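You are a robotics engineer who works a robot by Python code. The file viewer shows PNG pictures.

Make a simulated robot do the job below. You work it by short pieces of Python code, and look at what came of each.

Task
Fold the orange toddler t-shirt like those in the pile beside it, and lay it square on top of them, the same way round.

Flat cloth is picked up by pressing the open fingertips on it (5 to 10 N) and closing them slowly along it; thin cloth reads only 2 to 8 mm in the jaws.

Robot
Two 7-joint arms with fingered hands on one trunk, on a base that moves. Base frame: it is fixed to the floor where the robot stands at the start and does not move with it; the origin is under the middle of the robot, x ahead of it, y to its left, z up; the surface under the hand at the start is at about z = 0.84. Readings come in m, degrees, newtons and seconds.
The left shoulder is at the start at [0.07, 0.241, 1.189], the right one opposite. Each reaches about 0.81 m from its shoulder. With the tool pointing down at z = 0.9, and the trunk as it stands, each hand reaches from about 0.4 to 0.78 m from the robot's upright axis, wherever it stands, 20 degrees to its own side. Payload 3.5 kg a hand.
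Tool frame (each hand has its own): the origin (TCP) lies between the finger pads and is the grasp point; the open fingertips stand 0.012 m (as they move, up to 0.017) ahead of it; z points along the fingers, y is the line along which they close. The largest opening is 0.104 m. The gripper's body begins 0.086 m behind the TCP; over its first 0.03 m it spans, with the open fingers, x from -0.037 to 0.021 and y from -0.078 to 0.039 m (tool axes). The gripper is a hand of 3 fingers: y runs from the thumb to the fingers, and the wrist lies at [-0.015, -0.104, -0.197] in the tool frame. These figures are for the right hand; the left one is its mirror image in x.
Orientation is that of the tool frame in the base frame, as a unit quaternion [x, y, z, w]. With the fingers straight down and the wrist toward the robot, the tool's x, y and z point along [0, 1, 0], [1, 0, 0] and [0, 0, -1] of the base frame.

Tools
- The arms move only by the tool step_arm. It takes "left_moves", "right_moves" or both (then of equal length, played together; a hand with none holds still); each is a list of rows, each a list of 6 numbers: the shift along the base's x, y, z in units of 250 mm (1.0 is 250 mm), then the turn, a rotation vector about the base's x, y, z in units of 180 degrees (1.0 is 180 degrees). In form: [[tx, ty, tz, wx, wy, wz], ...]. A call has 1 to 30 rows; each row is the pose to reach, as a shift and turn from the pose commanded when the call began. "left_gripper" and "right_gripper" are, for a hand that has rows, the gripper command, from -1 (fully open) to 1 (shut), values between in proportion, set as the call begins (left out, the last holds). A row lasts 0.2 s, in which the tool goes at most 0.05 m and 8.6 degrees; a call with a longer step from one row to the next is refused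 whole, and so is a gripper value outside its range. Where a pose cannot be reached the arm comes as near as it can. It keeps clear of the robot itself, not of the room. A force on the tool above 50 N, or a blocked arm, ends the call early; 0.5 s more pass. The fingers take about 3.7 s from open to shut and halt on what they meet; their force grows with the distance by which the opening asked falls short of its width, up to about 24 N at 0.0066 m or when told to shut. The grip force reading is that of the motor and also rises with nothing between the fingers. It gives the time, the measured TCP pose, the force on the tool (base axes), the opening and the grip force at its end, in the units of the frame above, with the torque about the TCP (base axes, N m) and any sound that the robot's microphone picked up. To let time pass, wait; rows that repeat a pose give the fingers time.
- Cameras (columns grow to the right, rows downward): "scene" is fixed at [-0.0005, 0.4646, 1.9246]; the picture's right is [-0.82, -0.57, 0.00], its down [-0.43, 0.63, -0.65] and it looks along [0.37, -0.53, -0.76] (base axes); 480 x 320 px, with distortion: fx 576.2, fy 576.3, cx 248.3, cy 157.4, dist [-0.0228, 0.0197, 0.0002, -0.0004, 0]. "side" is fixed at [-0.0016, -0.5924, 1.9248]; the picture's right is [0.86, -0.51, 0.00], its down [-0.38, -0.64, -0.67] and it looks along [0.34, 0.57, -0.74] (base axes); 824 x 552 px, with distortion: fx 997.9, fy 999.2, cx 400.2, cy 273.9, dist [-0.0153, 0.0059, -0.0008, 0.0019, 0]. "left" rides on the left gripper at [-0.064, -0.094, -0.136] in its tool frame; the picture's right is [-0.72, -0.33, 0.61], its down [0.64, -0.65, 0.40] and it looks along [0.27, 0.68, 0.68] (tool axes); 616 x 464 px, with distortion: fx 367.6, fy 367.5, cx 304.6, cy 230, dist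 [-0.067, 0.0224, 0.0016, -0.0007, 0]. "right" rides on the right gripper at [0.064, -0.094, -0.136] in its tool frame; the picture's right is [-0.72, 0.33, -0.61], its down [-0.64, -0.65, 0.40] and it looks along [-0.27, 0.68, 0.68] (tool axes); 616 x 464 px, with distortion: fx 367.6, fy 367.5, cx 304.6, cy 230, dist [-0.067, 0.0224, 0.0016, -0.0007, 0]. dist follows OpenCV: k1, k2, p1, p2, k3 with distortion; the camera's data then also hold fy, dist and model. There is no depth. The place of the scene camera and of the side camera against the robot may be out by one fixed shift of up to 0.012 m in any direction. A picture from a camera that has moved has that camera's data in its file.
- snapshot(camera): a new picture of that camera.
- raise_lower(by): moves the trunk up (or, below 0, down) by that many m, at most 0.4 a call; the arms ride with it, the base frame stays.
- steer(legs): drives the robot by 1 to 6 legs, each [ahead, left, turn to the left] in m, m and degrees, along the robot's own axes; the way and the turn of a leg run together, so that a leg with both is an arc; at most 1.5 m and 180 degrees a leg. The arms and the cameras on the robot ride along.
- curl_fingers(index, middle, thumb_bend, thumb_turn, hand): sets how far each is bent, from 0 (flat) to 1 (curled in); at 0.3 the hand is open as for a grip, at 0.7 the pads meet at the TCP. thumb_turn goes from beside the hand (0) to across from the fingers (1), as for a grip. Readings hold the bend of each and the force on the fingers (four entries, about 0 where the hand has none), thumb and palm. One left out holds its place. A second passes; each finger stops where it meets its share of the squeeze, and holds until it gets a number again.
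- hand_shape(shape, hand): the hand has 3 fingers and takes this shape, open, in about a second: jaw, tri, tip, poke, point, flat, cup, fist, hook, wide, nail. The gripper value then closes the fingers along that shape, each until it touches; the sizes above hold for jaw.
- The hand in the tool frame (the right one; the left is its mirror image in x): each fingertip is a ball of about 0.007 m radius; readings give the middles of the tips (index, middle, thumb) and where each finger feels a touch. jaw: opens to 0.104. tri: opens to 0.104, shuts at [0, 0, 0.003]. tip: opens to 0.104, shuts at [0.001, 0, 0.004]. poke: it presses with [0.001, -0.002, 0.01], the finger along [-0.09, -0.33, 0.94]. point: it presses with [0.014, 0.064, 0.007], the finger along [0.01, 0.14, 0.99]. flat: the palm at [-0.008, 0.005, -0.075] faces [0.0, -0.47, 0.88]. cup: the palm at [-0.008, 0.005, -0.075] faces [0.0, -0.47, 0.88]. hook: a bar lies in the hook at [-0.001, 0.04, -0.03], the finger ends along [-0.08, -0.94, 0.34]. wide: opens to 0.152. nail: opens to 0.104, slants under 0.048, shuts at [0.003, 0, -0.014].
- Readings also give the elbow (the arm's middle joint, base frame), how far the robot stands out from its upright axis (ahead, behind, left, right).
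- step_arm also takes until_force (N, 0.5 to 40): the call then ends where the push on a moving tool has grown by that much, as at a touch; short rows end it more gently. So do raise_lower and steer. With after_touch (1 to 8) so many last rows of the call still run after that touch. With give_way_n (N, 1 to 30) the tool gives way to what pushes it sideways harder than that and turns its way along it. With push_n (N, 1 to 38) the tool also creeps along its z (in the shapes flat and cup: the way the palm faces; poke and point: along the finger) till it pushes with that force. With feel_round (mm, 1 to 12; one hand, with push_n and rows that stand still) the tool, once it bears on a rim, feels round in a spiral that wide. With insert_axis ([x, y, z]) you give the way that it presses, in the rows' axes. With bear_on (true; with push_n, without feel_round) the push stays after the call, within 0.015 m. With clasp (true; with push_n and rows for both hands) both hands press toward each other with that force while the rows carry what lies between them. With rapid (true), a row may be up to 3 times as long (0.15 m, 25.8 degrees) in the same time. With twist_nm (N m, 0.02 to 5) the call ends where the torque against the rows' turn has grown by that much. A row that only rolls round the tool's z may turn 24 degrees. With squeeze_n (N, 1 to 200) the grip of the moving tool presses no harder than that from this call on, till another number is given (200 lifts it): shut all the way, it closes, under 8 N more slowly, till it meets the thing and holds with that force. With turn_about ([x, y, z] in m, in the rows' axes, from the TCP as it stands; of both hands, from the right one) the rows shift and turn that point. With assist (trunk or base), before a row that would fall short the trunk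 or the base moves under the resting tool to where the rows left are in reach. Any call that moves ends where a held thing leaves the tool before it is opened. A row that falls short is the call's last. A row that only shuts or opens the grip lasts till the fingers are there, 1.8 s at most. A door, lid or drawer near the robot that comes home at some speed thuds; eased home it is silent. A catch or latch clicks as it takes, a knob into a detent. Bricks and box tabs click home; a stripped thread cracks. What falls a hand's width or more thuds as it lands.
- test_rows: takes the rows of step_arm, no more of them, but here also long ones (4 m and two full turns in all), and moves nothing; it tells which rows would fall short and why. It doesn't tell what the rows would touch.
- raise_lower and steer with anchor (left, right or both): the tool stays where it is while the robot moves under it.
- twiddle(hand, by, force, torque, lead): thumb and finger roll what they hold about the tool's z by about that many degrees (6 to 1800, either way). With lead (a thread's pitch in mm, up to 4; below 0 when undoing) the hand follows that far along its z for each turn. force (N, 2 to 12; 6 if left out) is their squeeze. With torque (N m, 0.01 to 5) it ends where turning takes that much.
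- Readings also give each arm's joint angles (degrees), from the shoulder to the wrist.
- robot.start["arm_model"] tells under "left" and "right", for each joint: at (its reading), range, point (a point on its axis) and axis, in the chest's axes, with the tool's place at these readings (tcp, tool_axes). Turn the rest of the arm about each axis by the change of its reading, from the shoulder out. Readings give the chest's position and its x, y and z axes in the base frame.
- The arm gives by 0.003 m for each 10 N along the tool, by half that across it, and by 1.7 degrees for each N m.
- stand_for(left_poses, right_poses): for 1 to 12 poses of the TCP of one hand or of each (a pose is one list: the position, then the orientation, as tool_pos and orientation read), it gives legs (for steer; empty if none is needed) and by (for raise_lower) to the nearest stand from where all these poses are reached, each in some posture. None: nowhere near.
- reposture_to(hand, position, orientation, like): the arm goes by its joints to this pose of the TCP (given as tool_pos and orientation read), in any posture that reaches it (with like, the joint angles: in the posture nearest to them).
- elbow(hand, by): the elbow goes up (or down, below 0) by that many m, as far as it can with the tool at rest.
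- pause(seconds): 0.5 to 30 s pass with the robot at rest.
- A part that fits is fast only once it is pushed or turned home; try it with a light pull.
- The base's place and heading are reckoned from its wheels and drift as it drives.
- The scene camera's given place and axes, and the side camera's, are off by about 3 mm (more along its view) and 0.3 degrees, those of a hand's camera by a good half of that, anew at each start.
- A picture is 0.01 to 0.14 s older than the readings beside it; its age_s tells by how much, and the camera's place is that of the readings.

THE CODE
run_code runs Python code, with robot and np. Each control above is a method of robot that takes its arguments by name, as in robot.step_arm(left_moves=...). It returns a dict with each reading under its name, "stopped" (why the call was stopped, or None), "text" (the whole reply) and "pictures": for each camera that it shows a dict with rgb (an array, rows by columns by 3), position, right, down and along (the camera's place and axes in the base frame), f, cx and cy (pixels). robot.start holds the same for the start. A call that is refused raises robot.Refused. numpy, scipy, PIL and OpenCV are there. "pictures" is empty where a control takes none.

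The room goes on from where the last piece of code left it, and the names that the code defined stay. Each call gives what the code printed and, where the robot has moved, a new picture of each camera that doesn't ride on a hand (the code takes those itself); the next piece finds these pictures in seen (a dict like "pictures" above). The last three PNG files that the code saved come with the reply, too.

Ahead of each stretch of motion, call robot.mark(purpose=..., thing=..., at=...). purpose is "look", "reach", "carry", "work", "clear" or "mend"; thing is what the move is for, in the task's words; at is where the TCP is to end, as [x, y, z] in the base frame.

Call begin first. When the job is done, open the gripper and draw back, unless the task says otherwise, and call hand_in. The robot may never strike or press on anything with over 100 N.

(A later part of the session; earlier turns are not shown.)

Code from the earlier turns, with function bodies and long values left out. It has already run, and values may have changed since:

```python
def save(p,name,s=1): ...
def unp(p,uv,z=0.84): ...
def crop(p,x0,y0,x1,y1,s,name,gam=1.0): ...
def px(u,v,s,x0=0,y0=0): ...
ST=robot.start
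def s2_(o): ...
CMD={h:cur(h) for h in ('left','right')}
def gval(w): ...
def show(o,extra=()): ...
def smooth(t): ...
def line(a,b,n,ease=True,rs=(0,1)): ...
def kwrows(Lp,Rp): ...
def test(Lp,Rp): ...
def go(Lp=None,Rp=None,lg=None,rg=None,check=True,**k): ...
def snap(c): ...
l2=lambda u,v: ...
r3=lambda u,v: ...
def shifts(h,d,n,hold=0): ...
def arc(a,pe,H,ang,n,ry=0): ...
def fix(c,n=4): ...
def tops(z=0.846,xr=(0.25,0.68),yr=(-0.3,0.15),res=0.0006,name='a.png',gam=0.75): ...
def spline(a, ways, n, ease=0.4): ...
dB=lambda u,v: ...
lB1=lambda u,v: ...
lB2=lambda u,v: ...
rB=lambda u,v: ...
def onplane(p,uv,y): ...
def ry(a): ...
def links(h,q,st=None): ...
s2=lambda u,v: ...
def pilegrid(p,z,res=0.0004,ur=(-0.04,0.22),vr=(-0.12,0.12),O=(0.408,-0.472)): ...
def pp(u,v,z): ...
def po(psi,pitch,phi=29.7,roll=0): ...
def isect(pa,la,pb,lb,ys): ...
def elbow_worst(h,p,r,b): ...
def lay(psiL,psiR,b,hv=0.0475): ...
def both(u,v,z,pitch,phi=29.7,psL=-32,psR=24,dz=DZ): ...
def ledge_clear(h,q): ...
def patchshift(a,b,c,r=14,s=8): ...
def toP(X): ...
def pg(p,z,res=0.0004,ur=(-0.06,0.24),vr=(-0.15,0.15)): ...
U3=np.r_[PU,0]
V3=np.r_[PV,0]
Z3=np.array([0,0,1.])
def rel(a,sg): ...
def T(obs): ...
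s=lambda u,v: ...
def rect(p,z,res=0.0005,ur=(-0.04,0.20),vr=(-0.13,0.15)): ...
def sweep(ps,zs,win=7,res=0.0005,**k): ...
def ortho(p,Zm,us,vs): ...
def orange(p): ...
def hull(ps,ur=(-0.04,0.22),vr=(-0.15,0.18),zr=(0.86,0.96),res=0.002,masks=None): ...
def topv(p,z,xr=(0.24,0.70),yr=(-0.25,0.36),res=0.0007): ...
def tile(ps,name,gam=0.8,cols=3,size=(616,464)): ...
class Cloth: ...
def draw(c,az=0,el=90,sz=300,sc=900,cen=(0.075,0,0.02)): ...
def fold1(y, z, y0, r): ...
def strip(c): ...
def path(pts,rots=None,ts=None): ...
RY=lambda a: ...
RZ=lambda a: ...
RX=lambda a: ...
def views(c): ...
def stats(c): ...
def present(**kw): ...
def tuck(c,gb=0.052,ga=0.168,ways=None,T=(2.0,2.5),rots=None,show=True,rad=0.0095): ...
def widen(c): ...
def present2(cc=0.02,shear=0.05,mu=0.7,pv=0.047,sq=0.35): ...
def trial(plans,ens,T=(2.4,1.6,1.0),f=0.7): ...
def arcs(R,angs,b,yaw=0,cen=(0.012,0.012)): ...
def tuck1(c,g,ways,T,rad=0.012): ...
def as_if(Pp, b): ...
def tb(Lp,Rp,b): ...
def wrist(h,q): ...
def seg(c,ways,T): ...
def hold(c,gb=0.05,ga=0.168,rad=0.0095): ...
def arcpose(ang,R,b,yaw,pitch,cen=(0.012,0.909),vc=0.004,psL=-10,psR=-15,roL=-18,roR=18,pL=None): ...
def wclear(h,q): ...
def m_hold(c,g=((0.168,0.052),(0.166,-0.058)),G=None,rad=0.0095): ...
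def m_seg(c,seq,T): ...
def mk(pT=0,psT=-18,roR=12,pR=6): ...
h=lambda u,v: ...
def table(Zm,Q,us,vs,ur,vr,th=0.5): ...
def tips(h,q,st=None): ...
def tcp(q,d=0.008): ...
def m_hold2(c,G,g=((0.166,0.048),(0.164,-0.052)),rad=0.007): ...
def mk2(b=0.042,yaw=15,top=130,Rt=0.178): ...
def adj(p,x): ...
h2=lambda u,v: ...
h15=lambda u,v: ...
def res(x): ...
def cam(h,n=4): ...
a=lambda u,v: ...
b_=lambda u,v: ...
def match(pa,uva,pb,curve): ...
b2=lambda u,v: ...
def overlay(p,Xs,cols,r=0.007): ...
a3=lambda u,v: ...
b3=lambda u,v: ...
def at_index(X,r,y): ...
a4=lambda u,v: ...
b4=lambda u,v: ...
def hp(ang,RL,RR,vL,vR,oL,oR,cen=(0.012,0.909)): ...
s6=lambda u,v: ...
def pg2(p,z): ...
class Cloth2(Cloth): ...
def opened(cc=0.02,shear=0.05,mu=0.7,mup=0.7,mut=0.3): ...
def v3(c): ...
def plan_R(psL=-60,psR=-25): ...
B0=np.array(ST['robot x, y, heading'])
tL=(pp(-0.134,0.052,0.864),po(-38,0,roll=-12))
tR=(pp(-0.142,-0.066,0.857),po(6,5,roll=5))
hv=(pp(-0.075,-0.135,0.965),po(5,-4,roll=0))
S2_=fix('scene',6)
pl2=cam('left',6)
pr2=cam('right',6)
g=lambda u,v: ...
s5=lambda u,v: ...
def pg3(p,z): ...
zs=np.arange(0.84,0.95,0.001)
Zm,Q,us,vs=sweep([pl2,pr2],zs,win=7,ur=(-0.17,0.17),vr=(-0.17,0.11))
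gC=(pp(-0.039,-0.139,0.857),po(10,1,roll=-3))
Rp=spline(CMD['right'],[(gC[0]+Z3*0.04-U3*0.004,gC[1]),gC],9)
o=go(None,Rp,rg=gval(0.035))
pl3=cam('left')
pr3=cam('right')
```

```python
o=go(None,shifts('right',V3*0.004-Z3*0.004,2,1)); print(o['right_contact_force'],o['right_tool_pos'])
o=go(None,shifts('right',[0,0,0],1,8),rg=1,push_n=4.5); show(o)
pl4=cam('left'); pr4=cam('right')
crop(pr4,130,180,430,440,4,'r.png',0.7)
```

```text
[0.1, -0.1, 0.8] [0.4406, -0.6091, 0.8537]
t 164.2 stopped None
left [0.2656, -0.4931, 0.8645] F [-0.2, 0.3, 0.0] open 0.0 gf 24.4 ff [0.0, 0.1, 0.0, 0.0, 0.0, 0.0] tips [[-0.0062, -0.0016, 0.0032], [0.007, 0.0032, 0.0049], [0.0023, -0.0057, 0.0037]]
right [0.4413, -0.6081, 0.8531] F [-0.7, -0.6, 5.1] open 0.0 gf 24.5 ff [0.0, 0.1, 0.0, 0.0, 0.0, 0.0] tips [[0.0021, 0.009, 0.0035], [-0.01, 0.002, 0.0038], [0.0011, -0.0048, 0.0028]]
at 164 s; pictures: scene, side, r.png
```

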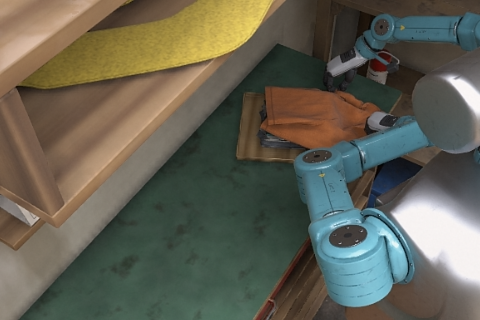

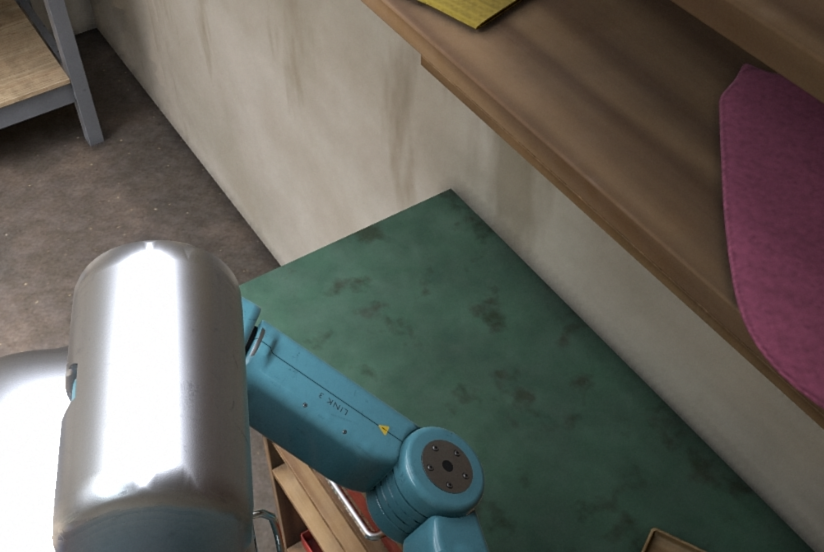

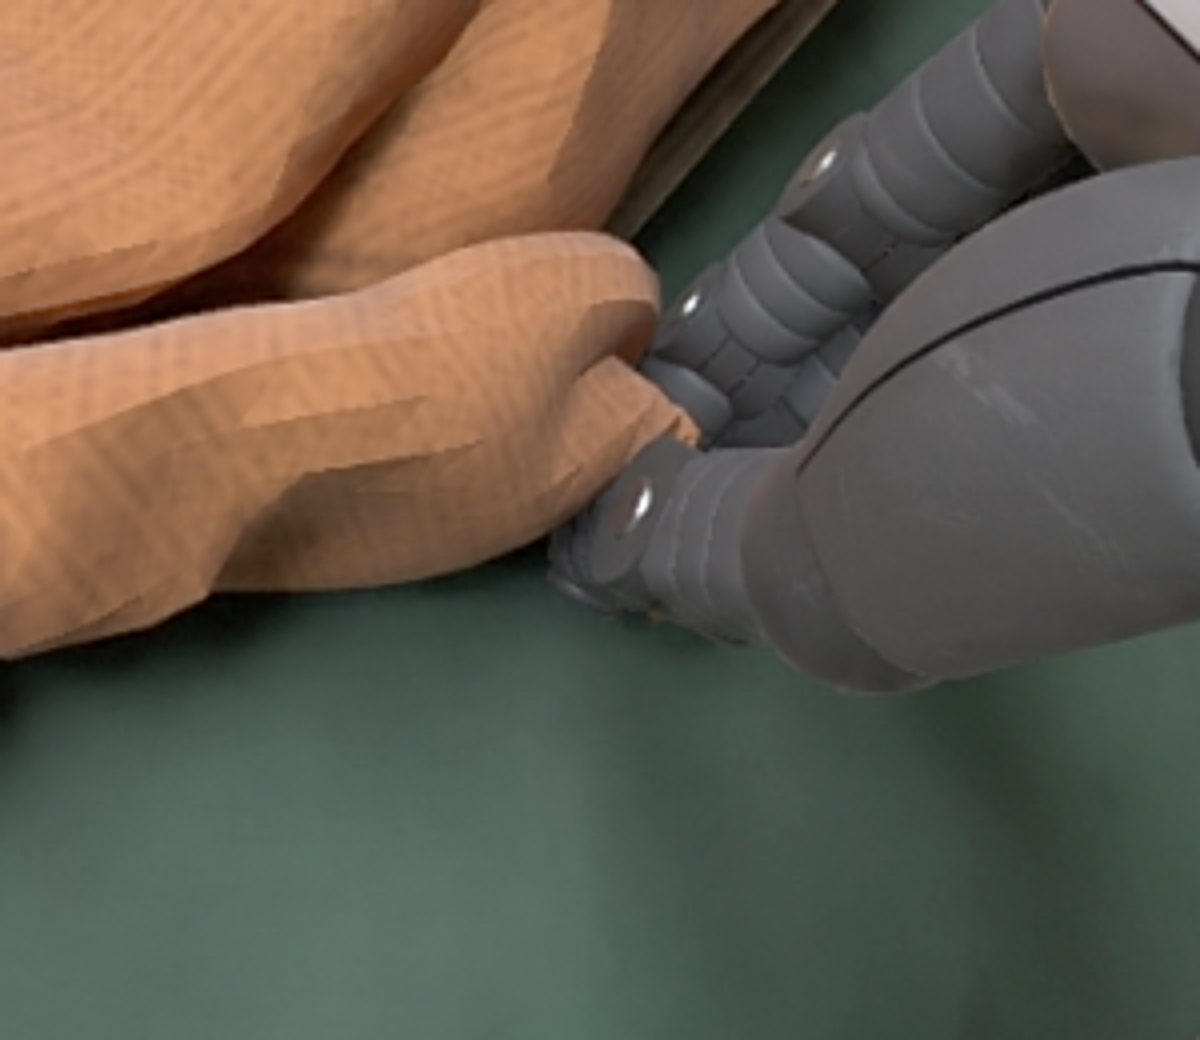

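```python
up=(pp(-0.045,-0.115,0.962),po(15,3,roll=0))
robot.mark(purpose='mend',thing='right sleeve of the orange t-shirt: fold it across the back',at=[float(x) for x in pp(-0.06,0.04,0.90)])
o=go(None,spline(CMD['right'],[(pp(-0.04,-0.132,0.90),po(12,2,roll=-1)),up],8)); show(o)
pl5=cam('left'); pr5=cam('right'); S5=fix('scene',6)
save((255*(pl5['rgb']/255.)**0.8).astype(np.uint8),'l.png',1.8); save((255*(pr5['rgb']/255.)**0.8).astype(np.uint8),'r.png',1.8); crop(S5,220,50,420,200,5,'s.png',0.8)
```

```text
t 166.3 stopped None
left [0.2659, -0.4934, 0.8642] F [-0.8, 0.0, -0.4] open 0.0 gf 23.8 ff [0.1, 0.1, 0.0, 0.0, 0.1, 0.1] tips [[-0.0062, -0.0016, 0.0032], [0.007, 0.0032, 0.0049], [0.0023, -0.0057, 0.0037]]
right [0.4253, -0.5954, 0.9593] F [0.0, 0.3, -0.3] open 0.0 gf 24.0 ff [0.0, 0.1, 0.0, 0.0, 0.1, 0.1] tips [[0.0021, 0.009, 0.0035], [-0.01, 0.002, 0.0038], [0.0011, -0.0048, 0.0028]]
at 166 s; pictures: scene, side, l.png, r.png, s.png
```

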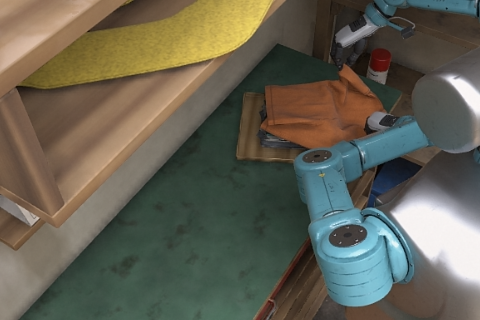

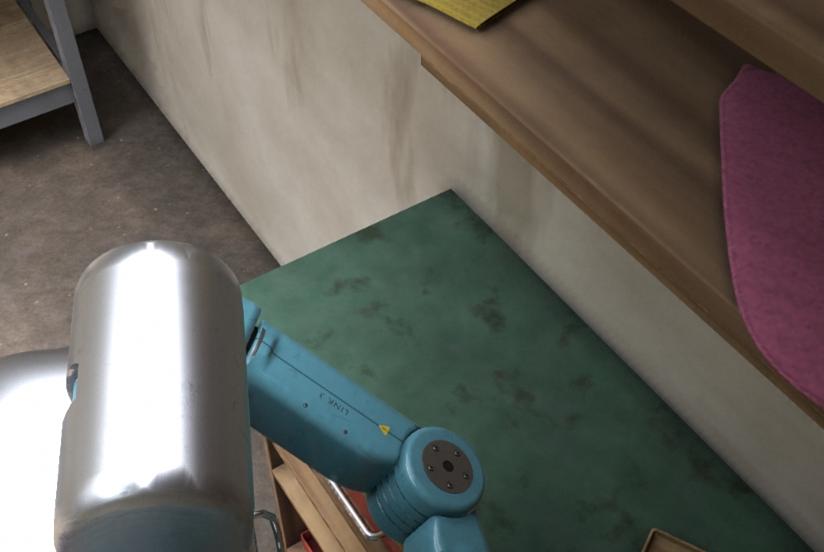

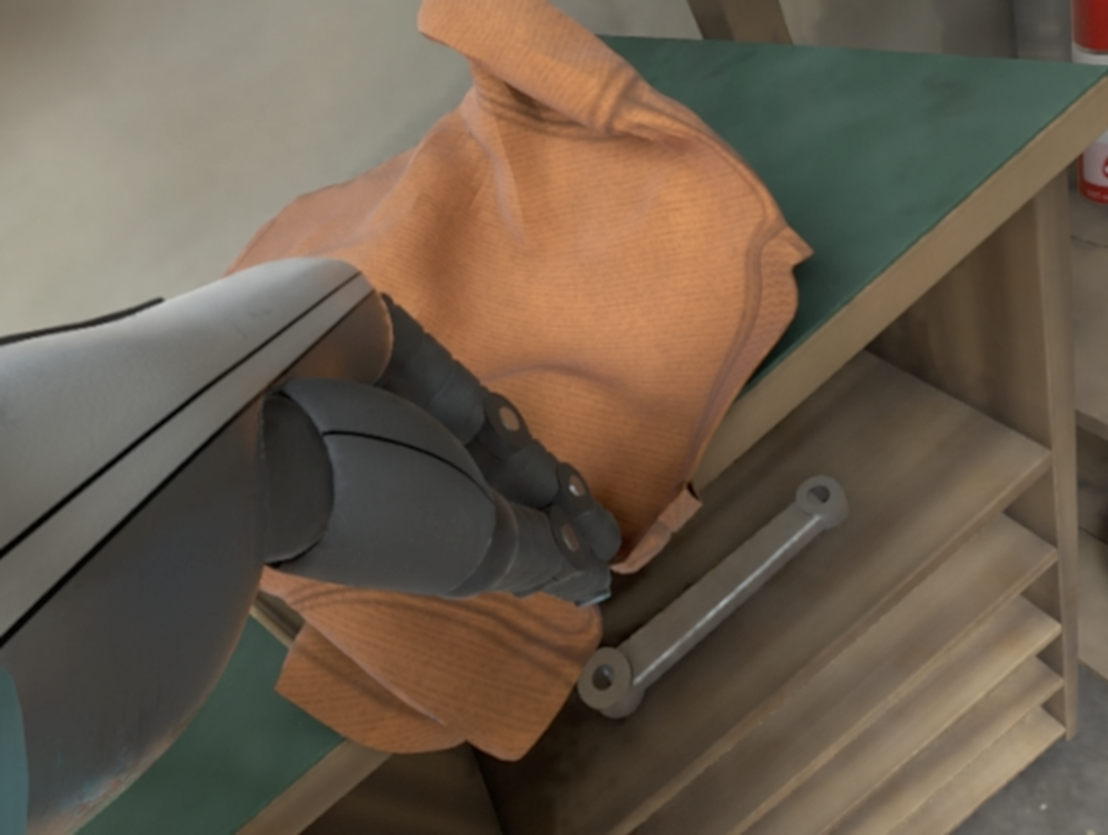

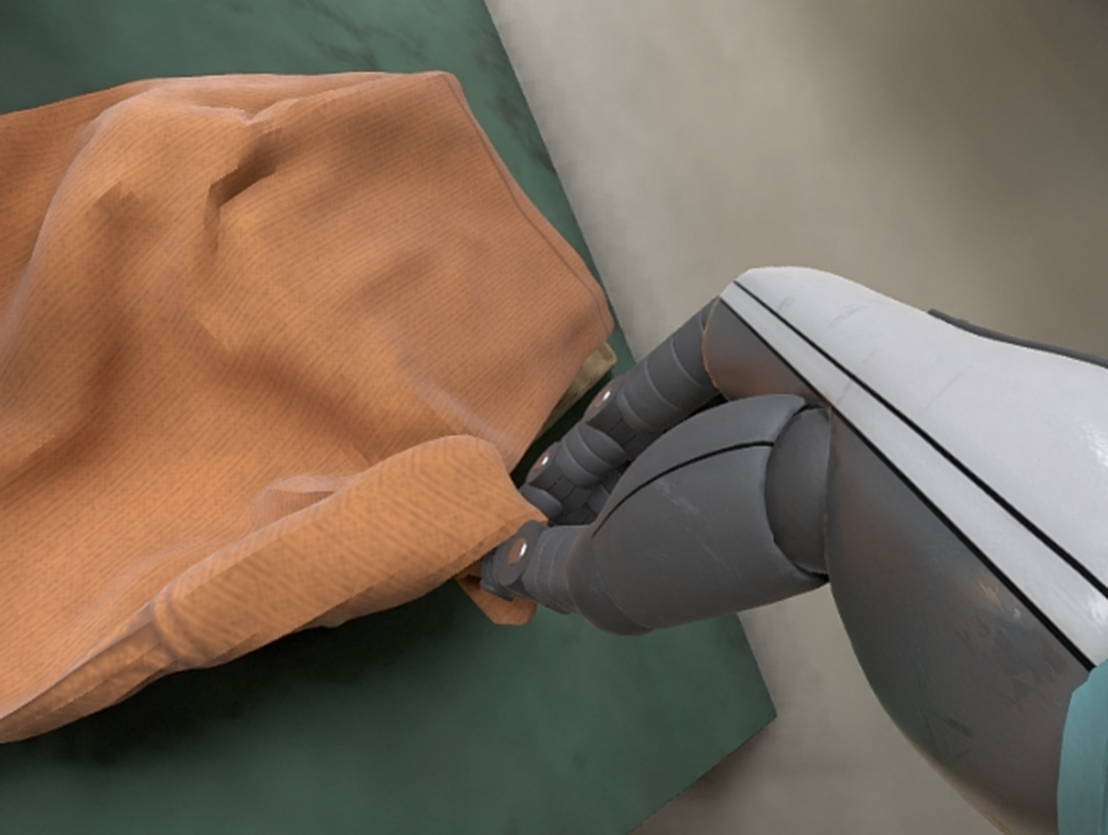

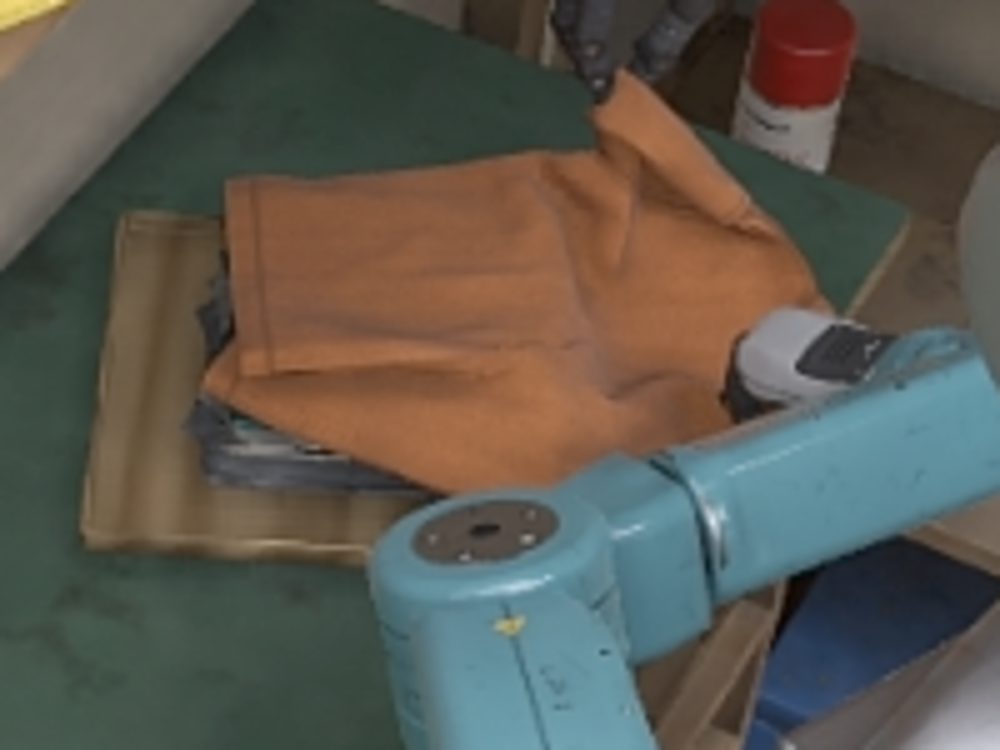

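```python
ws=[(pp(-0.044,-0.068,0.982),po(25,3)),(pp(-0.042,-0.01,0.955),po(40,3,roll=5)),(pp(-0.040,0.028,0.922),po(48,3,roll=10))]
Rp=spline(CMD['right'],ws,12)
print(np.round([elbow_worst('right',q[0],q[1],(*B0,0))[0][1] for q in Rp],3))
o=go(None,Rp); show(o)
pl6=cam('left'); pr6=cam('right'); S6=fix('scene',6)
save((255*(pl6['rgb']/255.)**0.8).astype(np.uint8),'l.png',1.8); save((255*(pr6['rgb']/255.)**0.8).astype(np.uint8),'r.png',1.8); crop(S6,220,50,420,200,5,'s.png',0.8)
```

```text
[-0.669 -0.67  -0.671 -0.672 -0.671 -0.67  -0.668 -0.665 -0.663 -0.66  -0.658 -0.655]
t 169.1 stopped None
left [0.2659, -0.4934, 0.8643] F [-0.5, -0.1, -0.2] open 0.0 gf 23.7 ff [0.1, 0.0, 0.1, 0.1, 0.0, 0.0] tips [[-0.0062, -0.0016, 0.0032], [0.007, 0.0032, 0.0049], [0.0023, -0.0057, 0.0037]]
right [0.3593, -0.4678, 0.9195] F [0.0, 0.5, 1.0] open 0.0 gf 23.7 ff [0.1, 0.0, 0.0, 0.0, 0.1, 0.0] tips [[0.0021, 0.009, 0.0035], [-0.01, 0.002, 0.0038], [0.0011, -0.0048, 0.0028]]
at 170 s; pictures: scene, side, l.png, r.png, s.png
```

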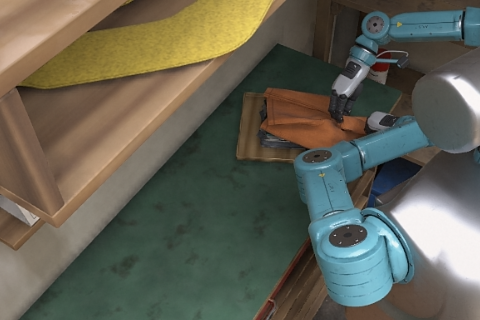

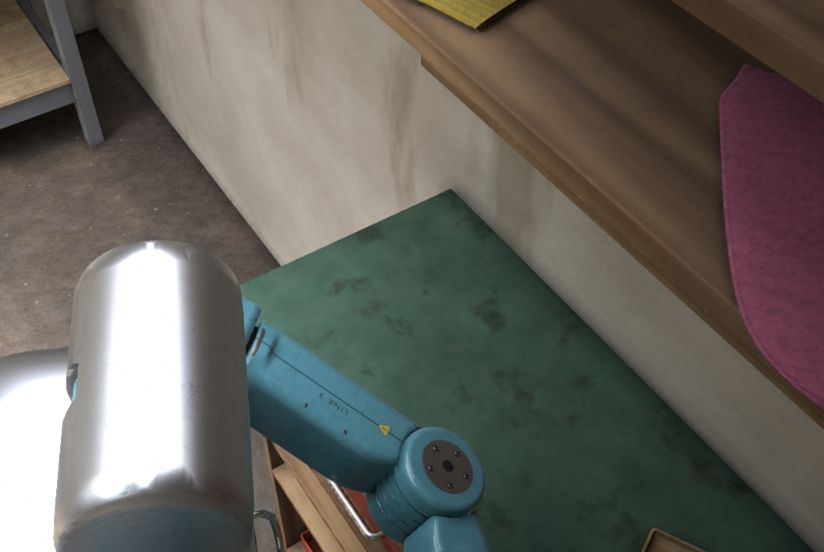

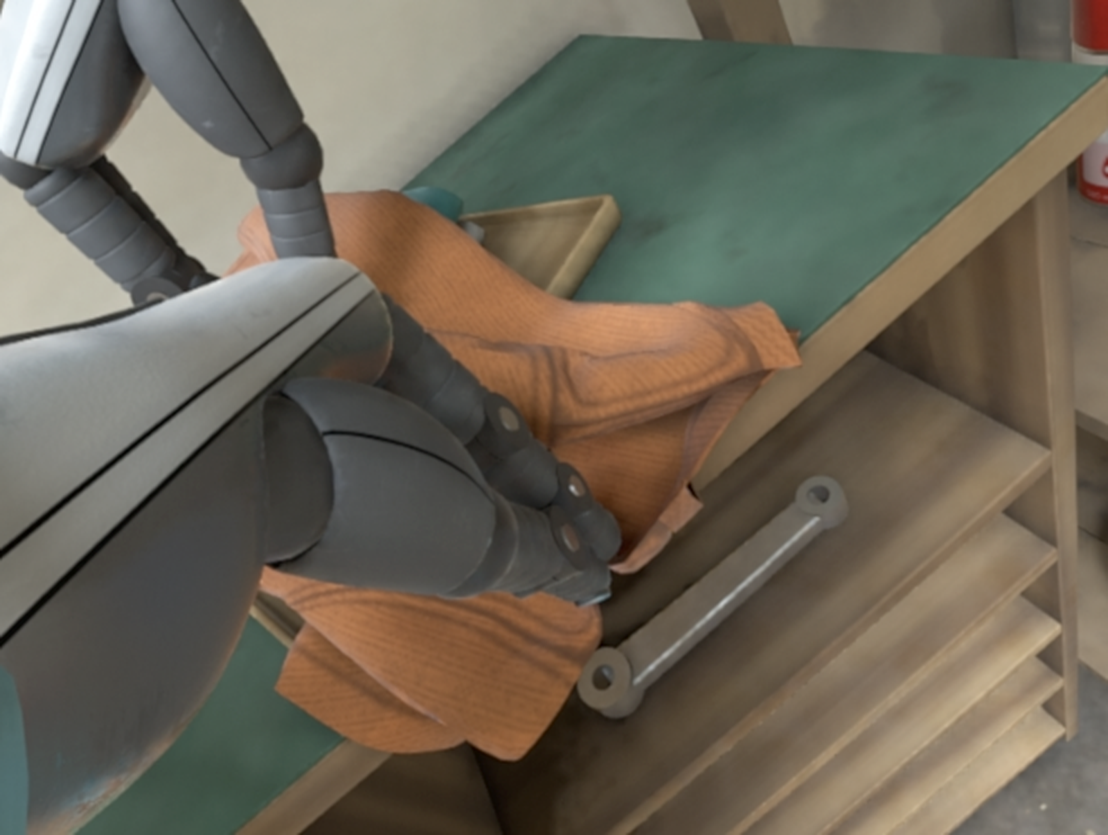

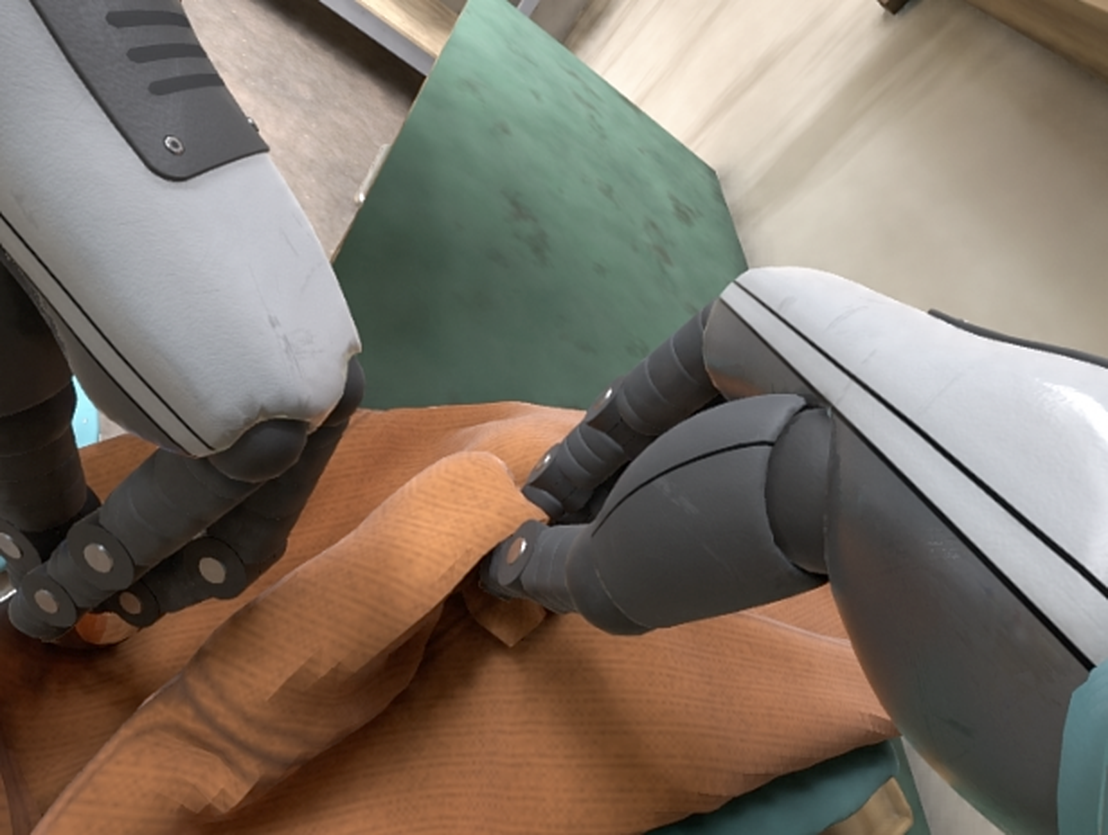

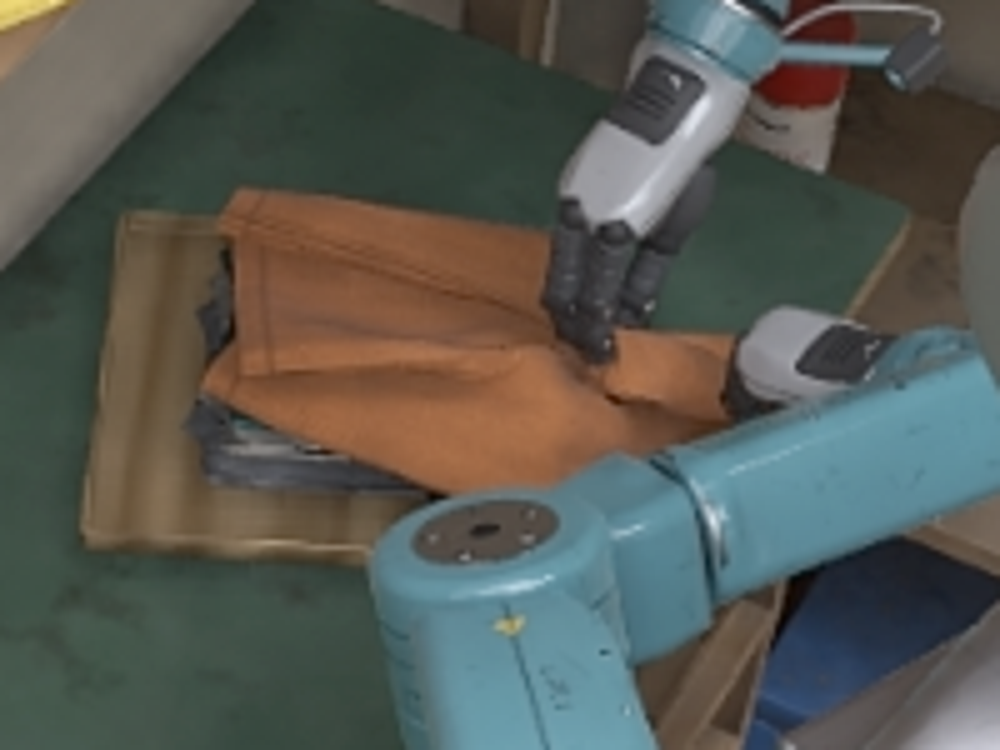

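```python
pl6=cam('left',6); pr6=cam('right',6)
print(toP(pl6['position']),toP(pr6['position']))
for nm,uv,zz in [('collar tip',(798,362),(0.85,0.86)),('collar seam',(765,305),(0.85,0.86)),('fold1',(680,303),(0.85,0.86)),('fold2',(565,298),(0.855,0.865,0.875)),('fold3',(480,245),(0.87,0.885,0.9)),('fold4',(395,192),(0.90,0.91,0.92)),('teal',(460,205),(0.893,)),('armhole',(555,440),(0.865,0.875))]:
    print(nm,[toP(unp(pl6,[g(*uv)],z)[0]) for z in zz])
for nm,uv in [('a',(650,832)),('b',(760,780)),('c',(893,735))]: print(nm,[toP(unp(pr6,[g(*uv)],z)[0]) for z in (0.88,0.9,0.91)])
save(np.hstack([pg3(pl6,0.86),pg3(pr6,0.90),pg3(S6,0.91)]),'s.png')
```

```text
[-0.2505  0.0869  0.9952] [-0.1591 -0.0229  1.0438]
collar tip [array([-0.1658, -0.0242,  0.85  ]), array([-0.1716, -0.0166,  0.86  ])]
collar seam [array([-0.1468, -0.046 ,  0.85  ]), array([-0.154 , -0.0368,  0.86  ])]
fold1 [array([-0.114 , -0.0466,  0.85  ]), array([-0.1234, -0.0374,  0.86  ])]
fold2 [array([-0.0622, -0.0444,  0.855 ]), array([-0.0757, -0.0351,  0.865 ]), array([-0.0891, -0.0257,  0.875 ])]
fold3 [array([-0.0054, -0.0638,  0.87  ]), array([-0.0348, -0.0457,  0.885 ]), array([-0.0641, -0.0277,  0.9   ])]
fold4 [array([ 0.0415, -0.0738,  0.9   ]), array([ 0.0108, -0.0569,  0.91  ]), array([-0.0198, -0.04  ,  0.92  ])]
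teal [array([-0.0135, -0.0637,  0.893 ])]
armhole [array([-0.1104,  0.0234,  0.865 ]), array([-0.1212,  0.0283,  0.875 ])]
a [array([ 0.0037, -0.0505,  0.88  ]), array([-0.0162, -0.0472,  0.9   ]), array([-0.0261, -0.0455,  0.91  ])]
b [array([ 0.0654, -0.0543,  0.88  ]), array([ 0.038 , -0.0504,  0.9   ]), array([ 0.0243, -0.0485,  0.91  ])]
c [array([ 0.1778, -0.0685,  0.88  ]), array([ 0.1367, -0.0629,  0.9   ]), array([ 0.1161, -0.0601,  0.91  ])]
at 170 s; pictures: s.png
```

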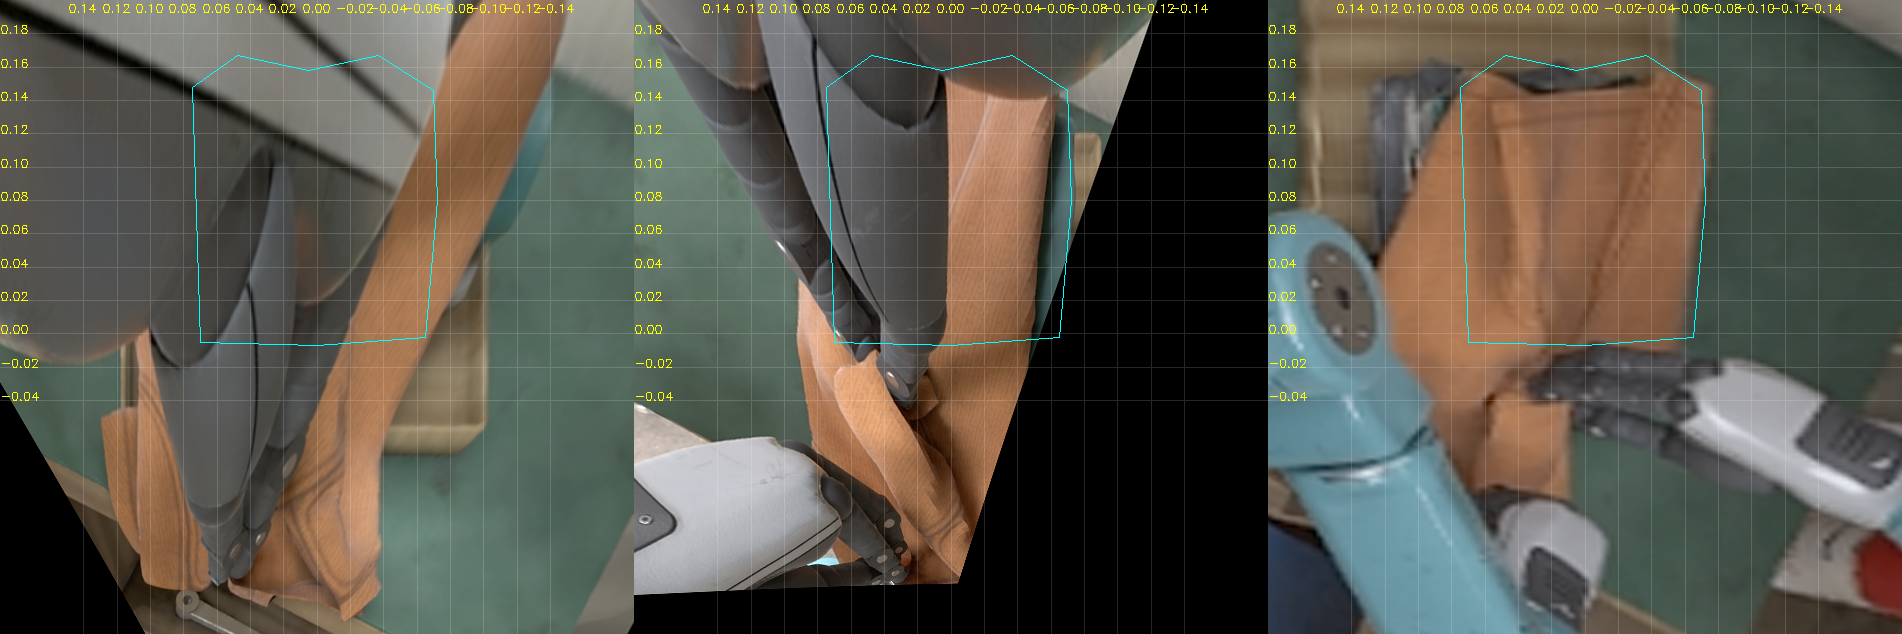

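```python
Rp=spline(CMD['right'],[(pp(-0.046,0.003,0.926),po(42,3,roll=8)),(pp(-0.05,-0.02,0.92),po(38,3,roll=6))],6)
o=go(None,Rp); show(o)
pl7=cam('left'); pr7=cam('right'); S7=fix('scene',6)
save((255*(pl7['rgb']/255.)**0.8).astype(np.uint8),'l.png',1.8); save((255*(pr7['rgb']/255.)**0.8).astype(np.uint8),'r.png',1.8)
save(np.hstack([pg3(pl7,0.86),pg3(pr7,0.90),pg3(S7,0.91)]),'s.png')
```

```text
t 172.0 stopped None
left [0.266, -0.4933, 0.8642] F [-0.6, -0.1, -0.4] open 0.0 gf 24.1 ff [0.1, 0.1, 0.1, 0.1, 0.0, 0.1] tips [[-0.0062, -0.0016, 0.0032], [0.007, 0.0032, 0.0049], [0.0023, -0.0057, 0.0037]]
right [0.3746, -0.5148, 0.9171] F [0.0, 0.4, 0.4] open 0.0 gf 24.0 ff [0.1, 0.0, 0.0, 0.0, 0.0, 0.0] tips [[0.0021, 0.009, 0.0035], [-0.01, 0.002, 0.0038], [0.0011, -0.0048, 0.0028]]
at 172 s; pictures: scene, side, l.png, r.png, s.png
```

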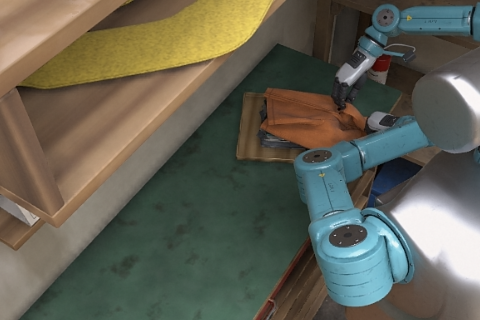

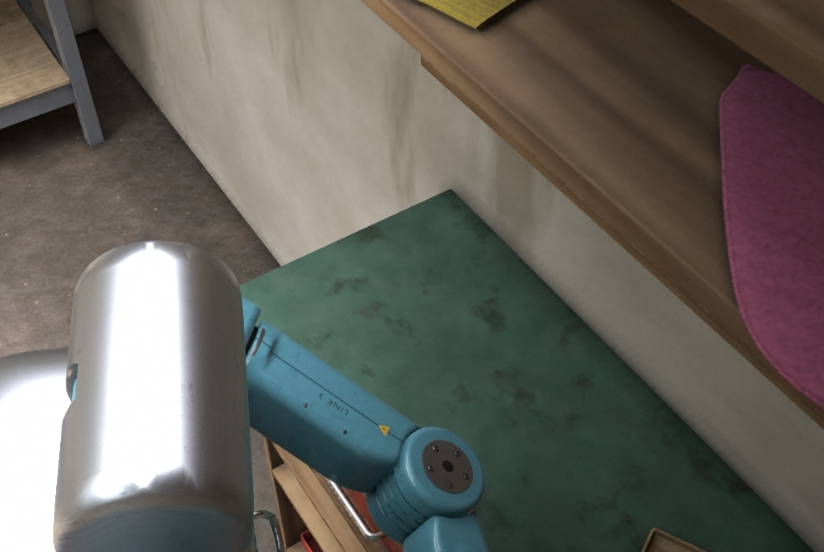

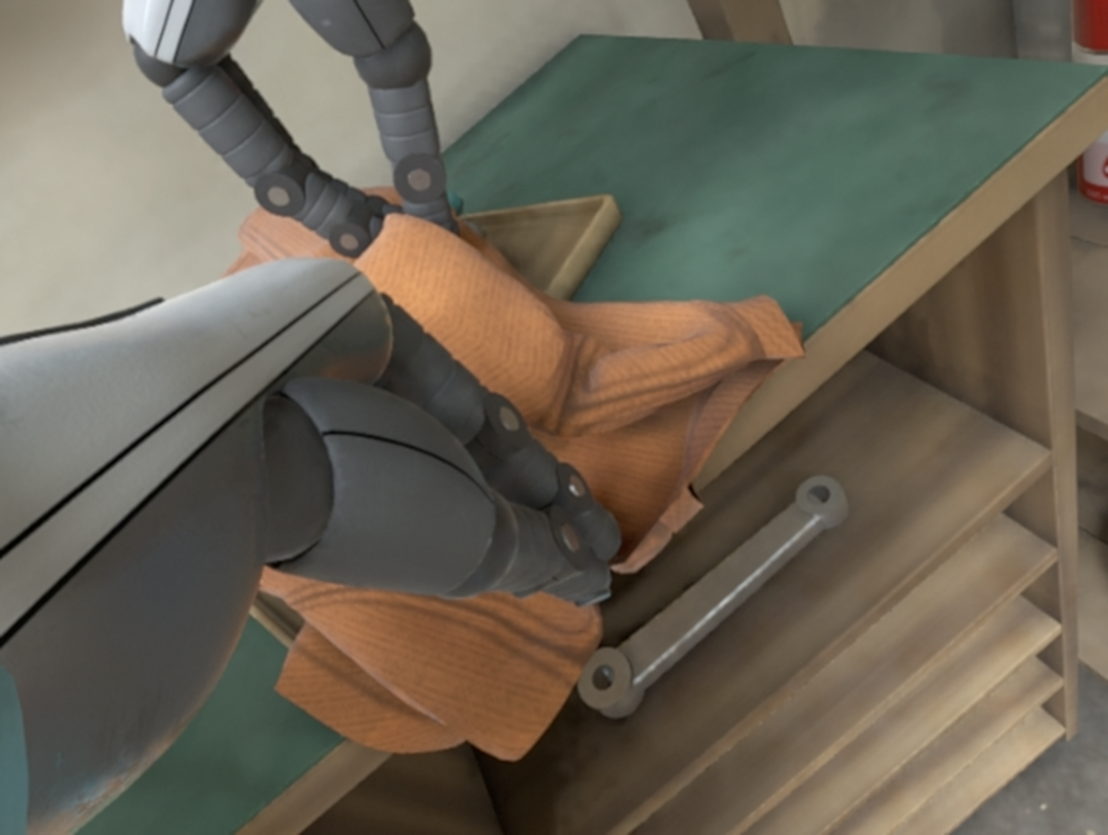

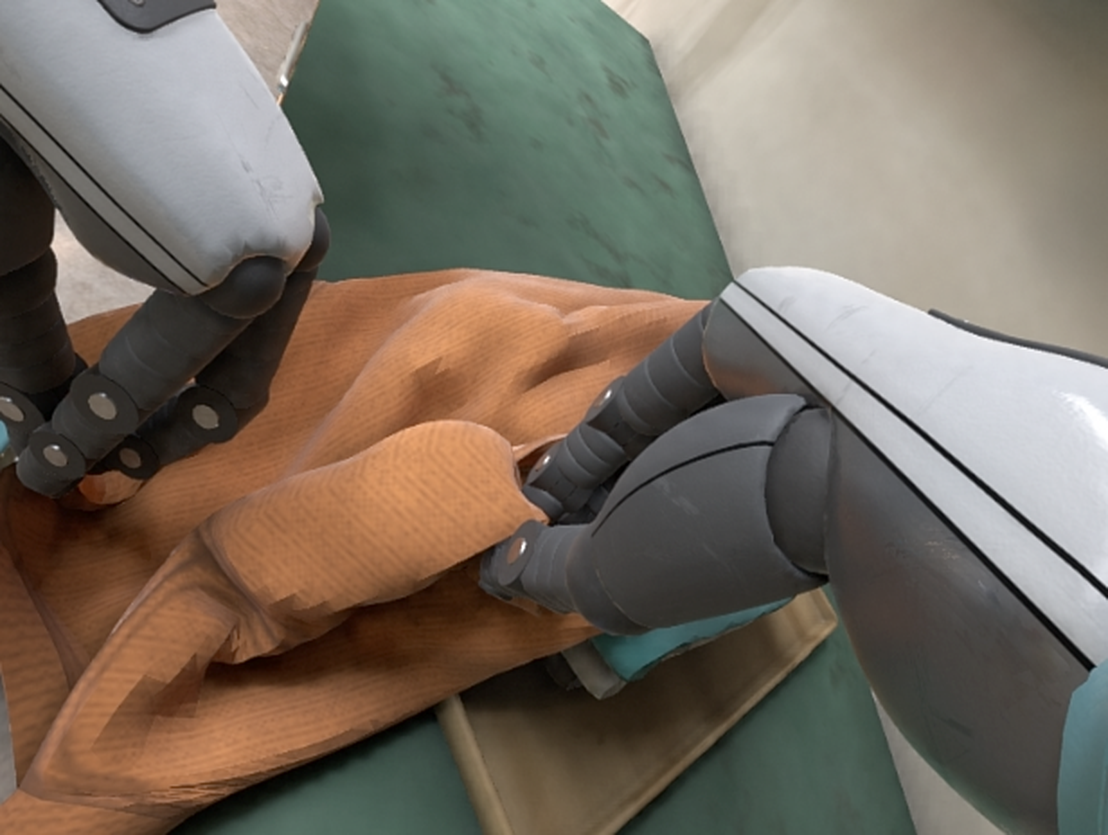

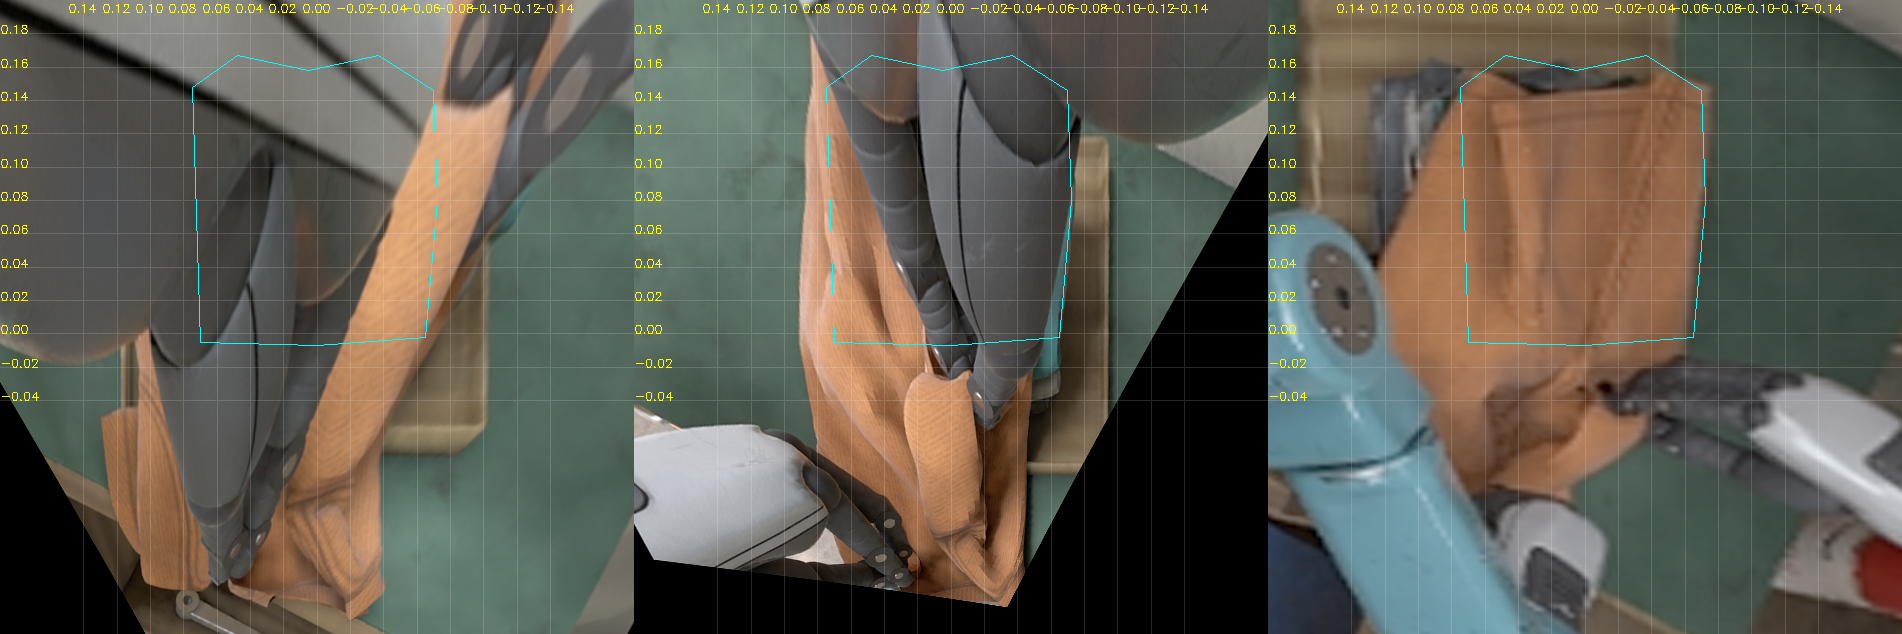

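```python
Rp=spline(CMD['right'],[(pp(-0.047,-0.075,0.962),po(24,3,roll=2)),(pp(-0.05,-0.148,0.958),po(10,3,roll=-2))],10)
print(wrist('right',Rp[-1]))
o=go(None,Rp); show(o)
pl8=cam('left'); pr8=cam('right'); S8=fix('scene',6)
save((255*(pl8['rgb']/255.)**0.8).astype(np.uint8),'l.png',1.8); save((255*(pr8['rgb']/255.)**0.8).astype(np.uint8),'r.png',1.8)
save(np.hstack([pg3(pl8,0.855),pg3(pr8,0.90),pg3(S8,0.91)]),'s.png')
```

```text
[ 0.3552 -0.7024  1.1505]
t 174.3 stopped None
left [0.266, -0.4934, 0.8642] F [-0.8, 0.0, -0.5] open 0.0 gf 24.5 ff [0.1, 0.0, 0.0, 0.1, 0.0, 0.0] tips [[-0.0062, -0.0016, 0.0032], [0.007, 0.0032, 0.0049], [0.0023, -0.0057, 0.0037]]
right [0.4376, -0.6263, 0.9552] F [-0.3, 0.1, -0.1] open 0.0 gf 24.1 ff [0.0, 0.0, 0.1, 0.0, 0.0, 0.0] tips [[0.0021, 0.009, 0.0035], [-0.01, 0.002, 0.0038], [0.0011, -0.0048, 0.0028]]
at 175 s; pictures: scene, side, l.png, r.png, s.png
```

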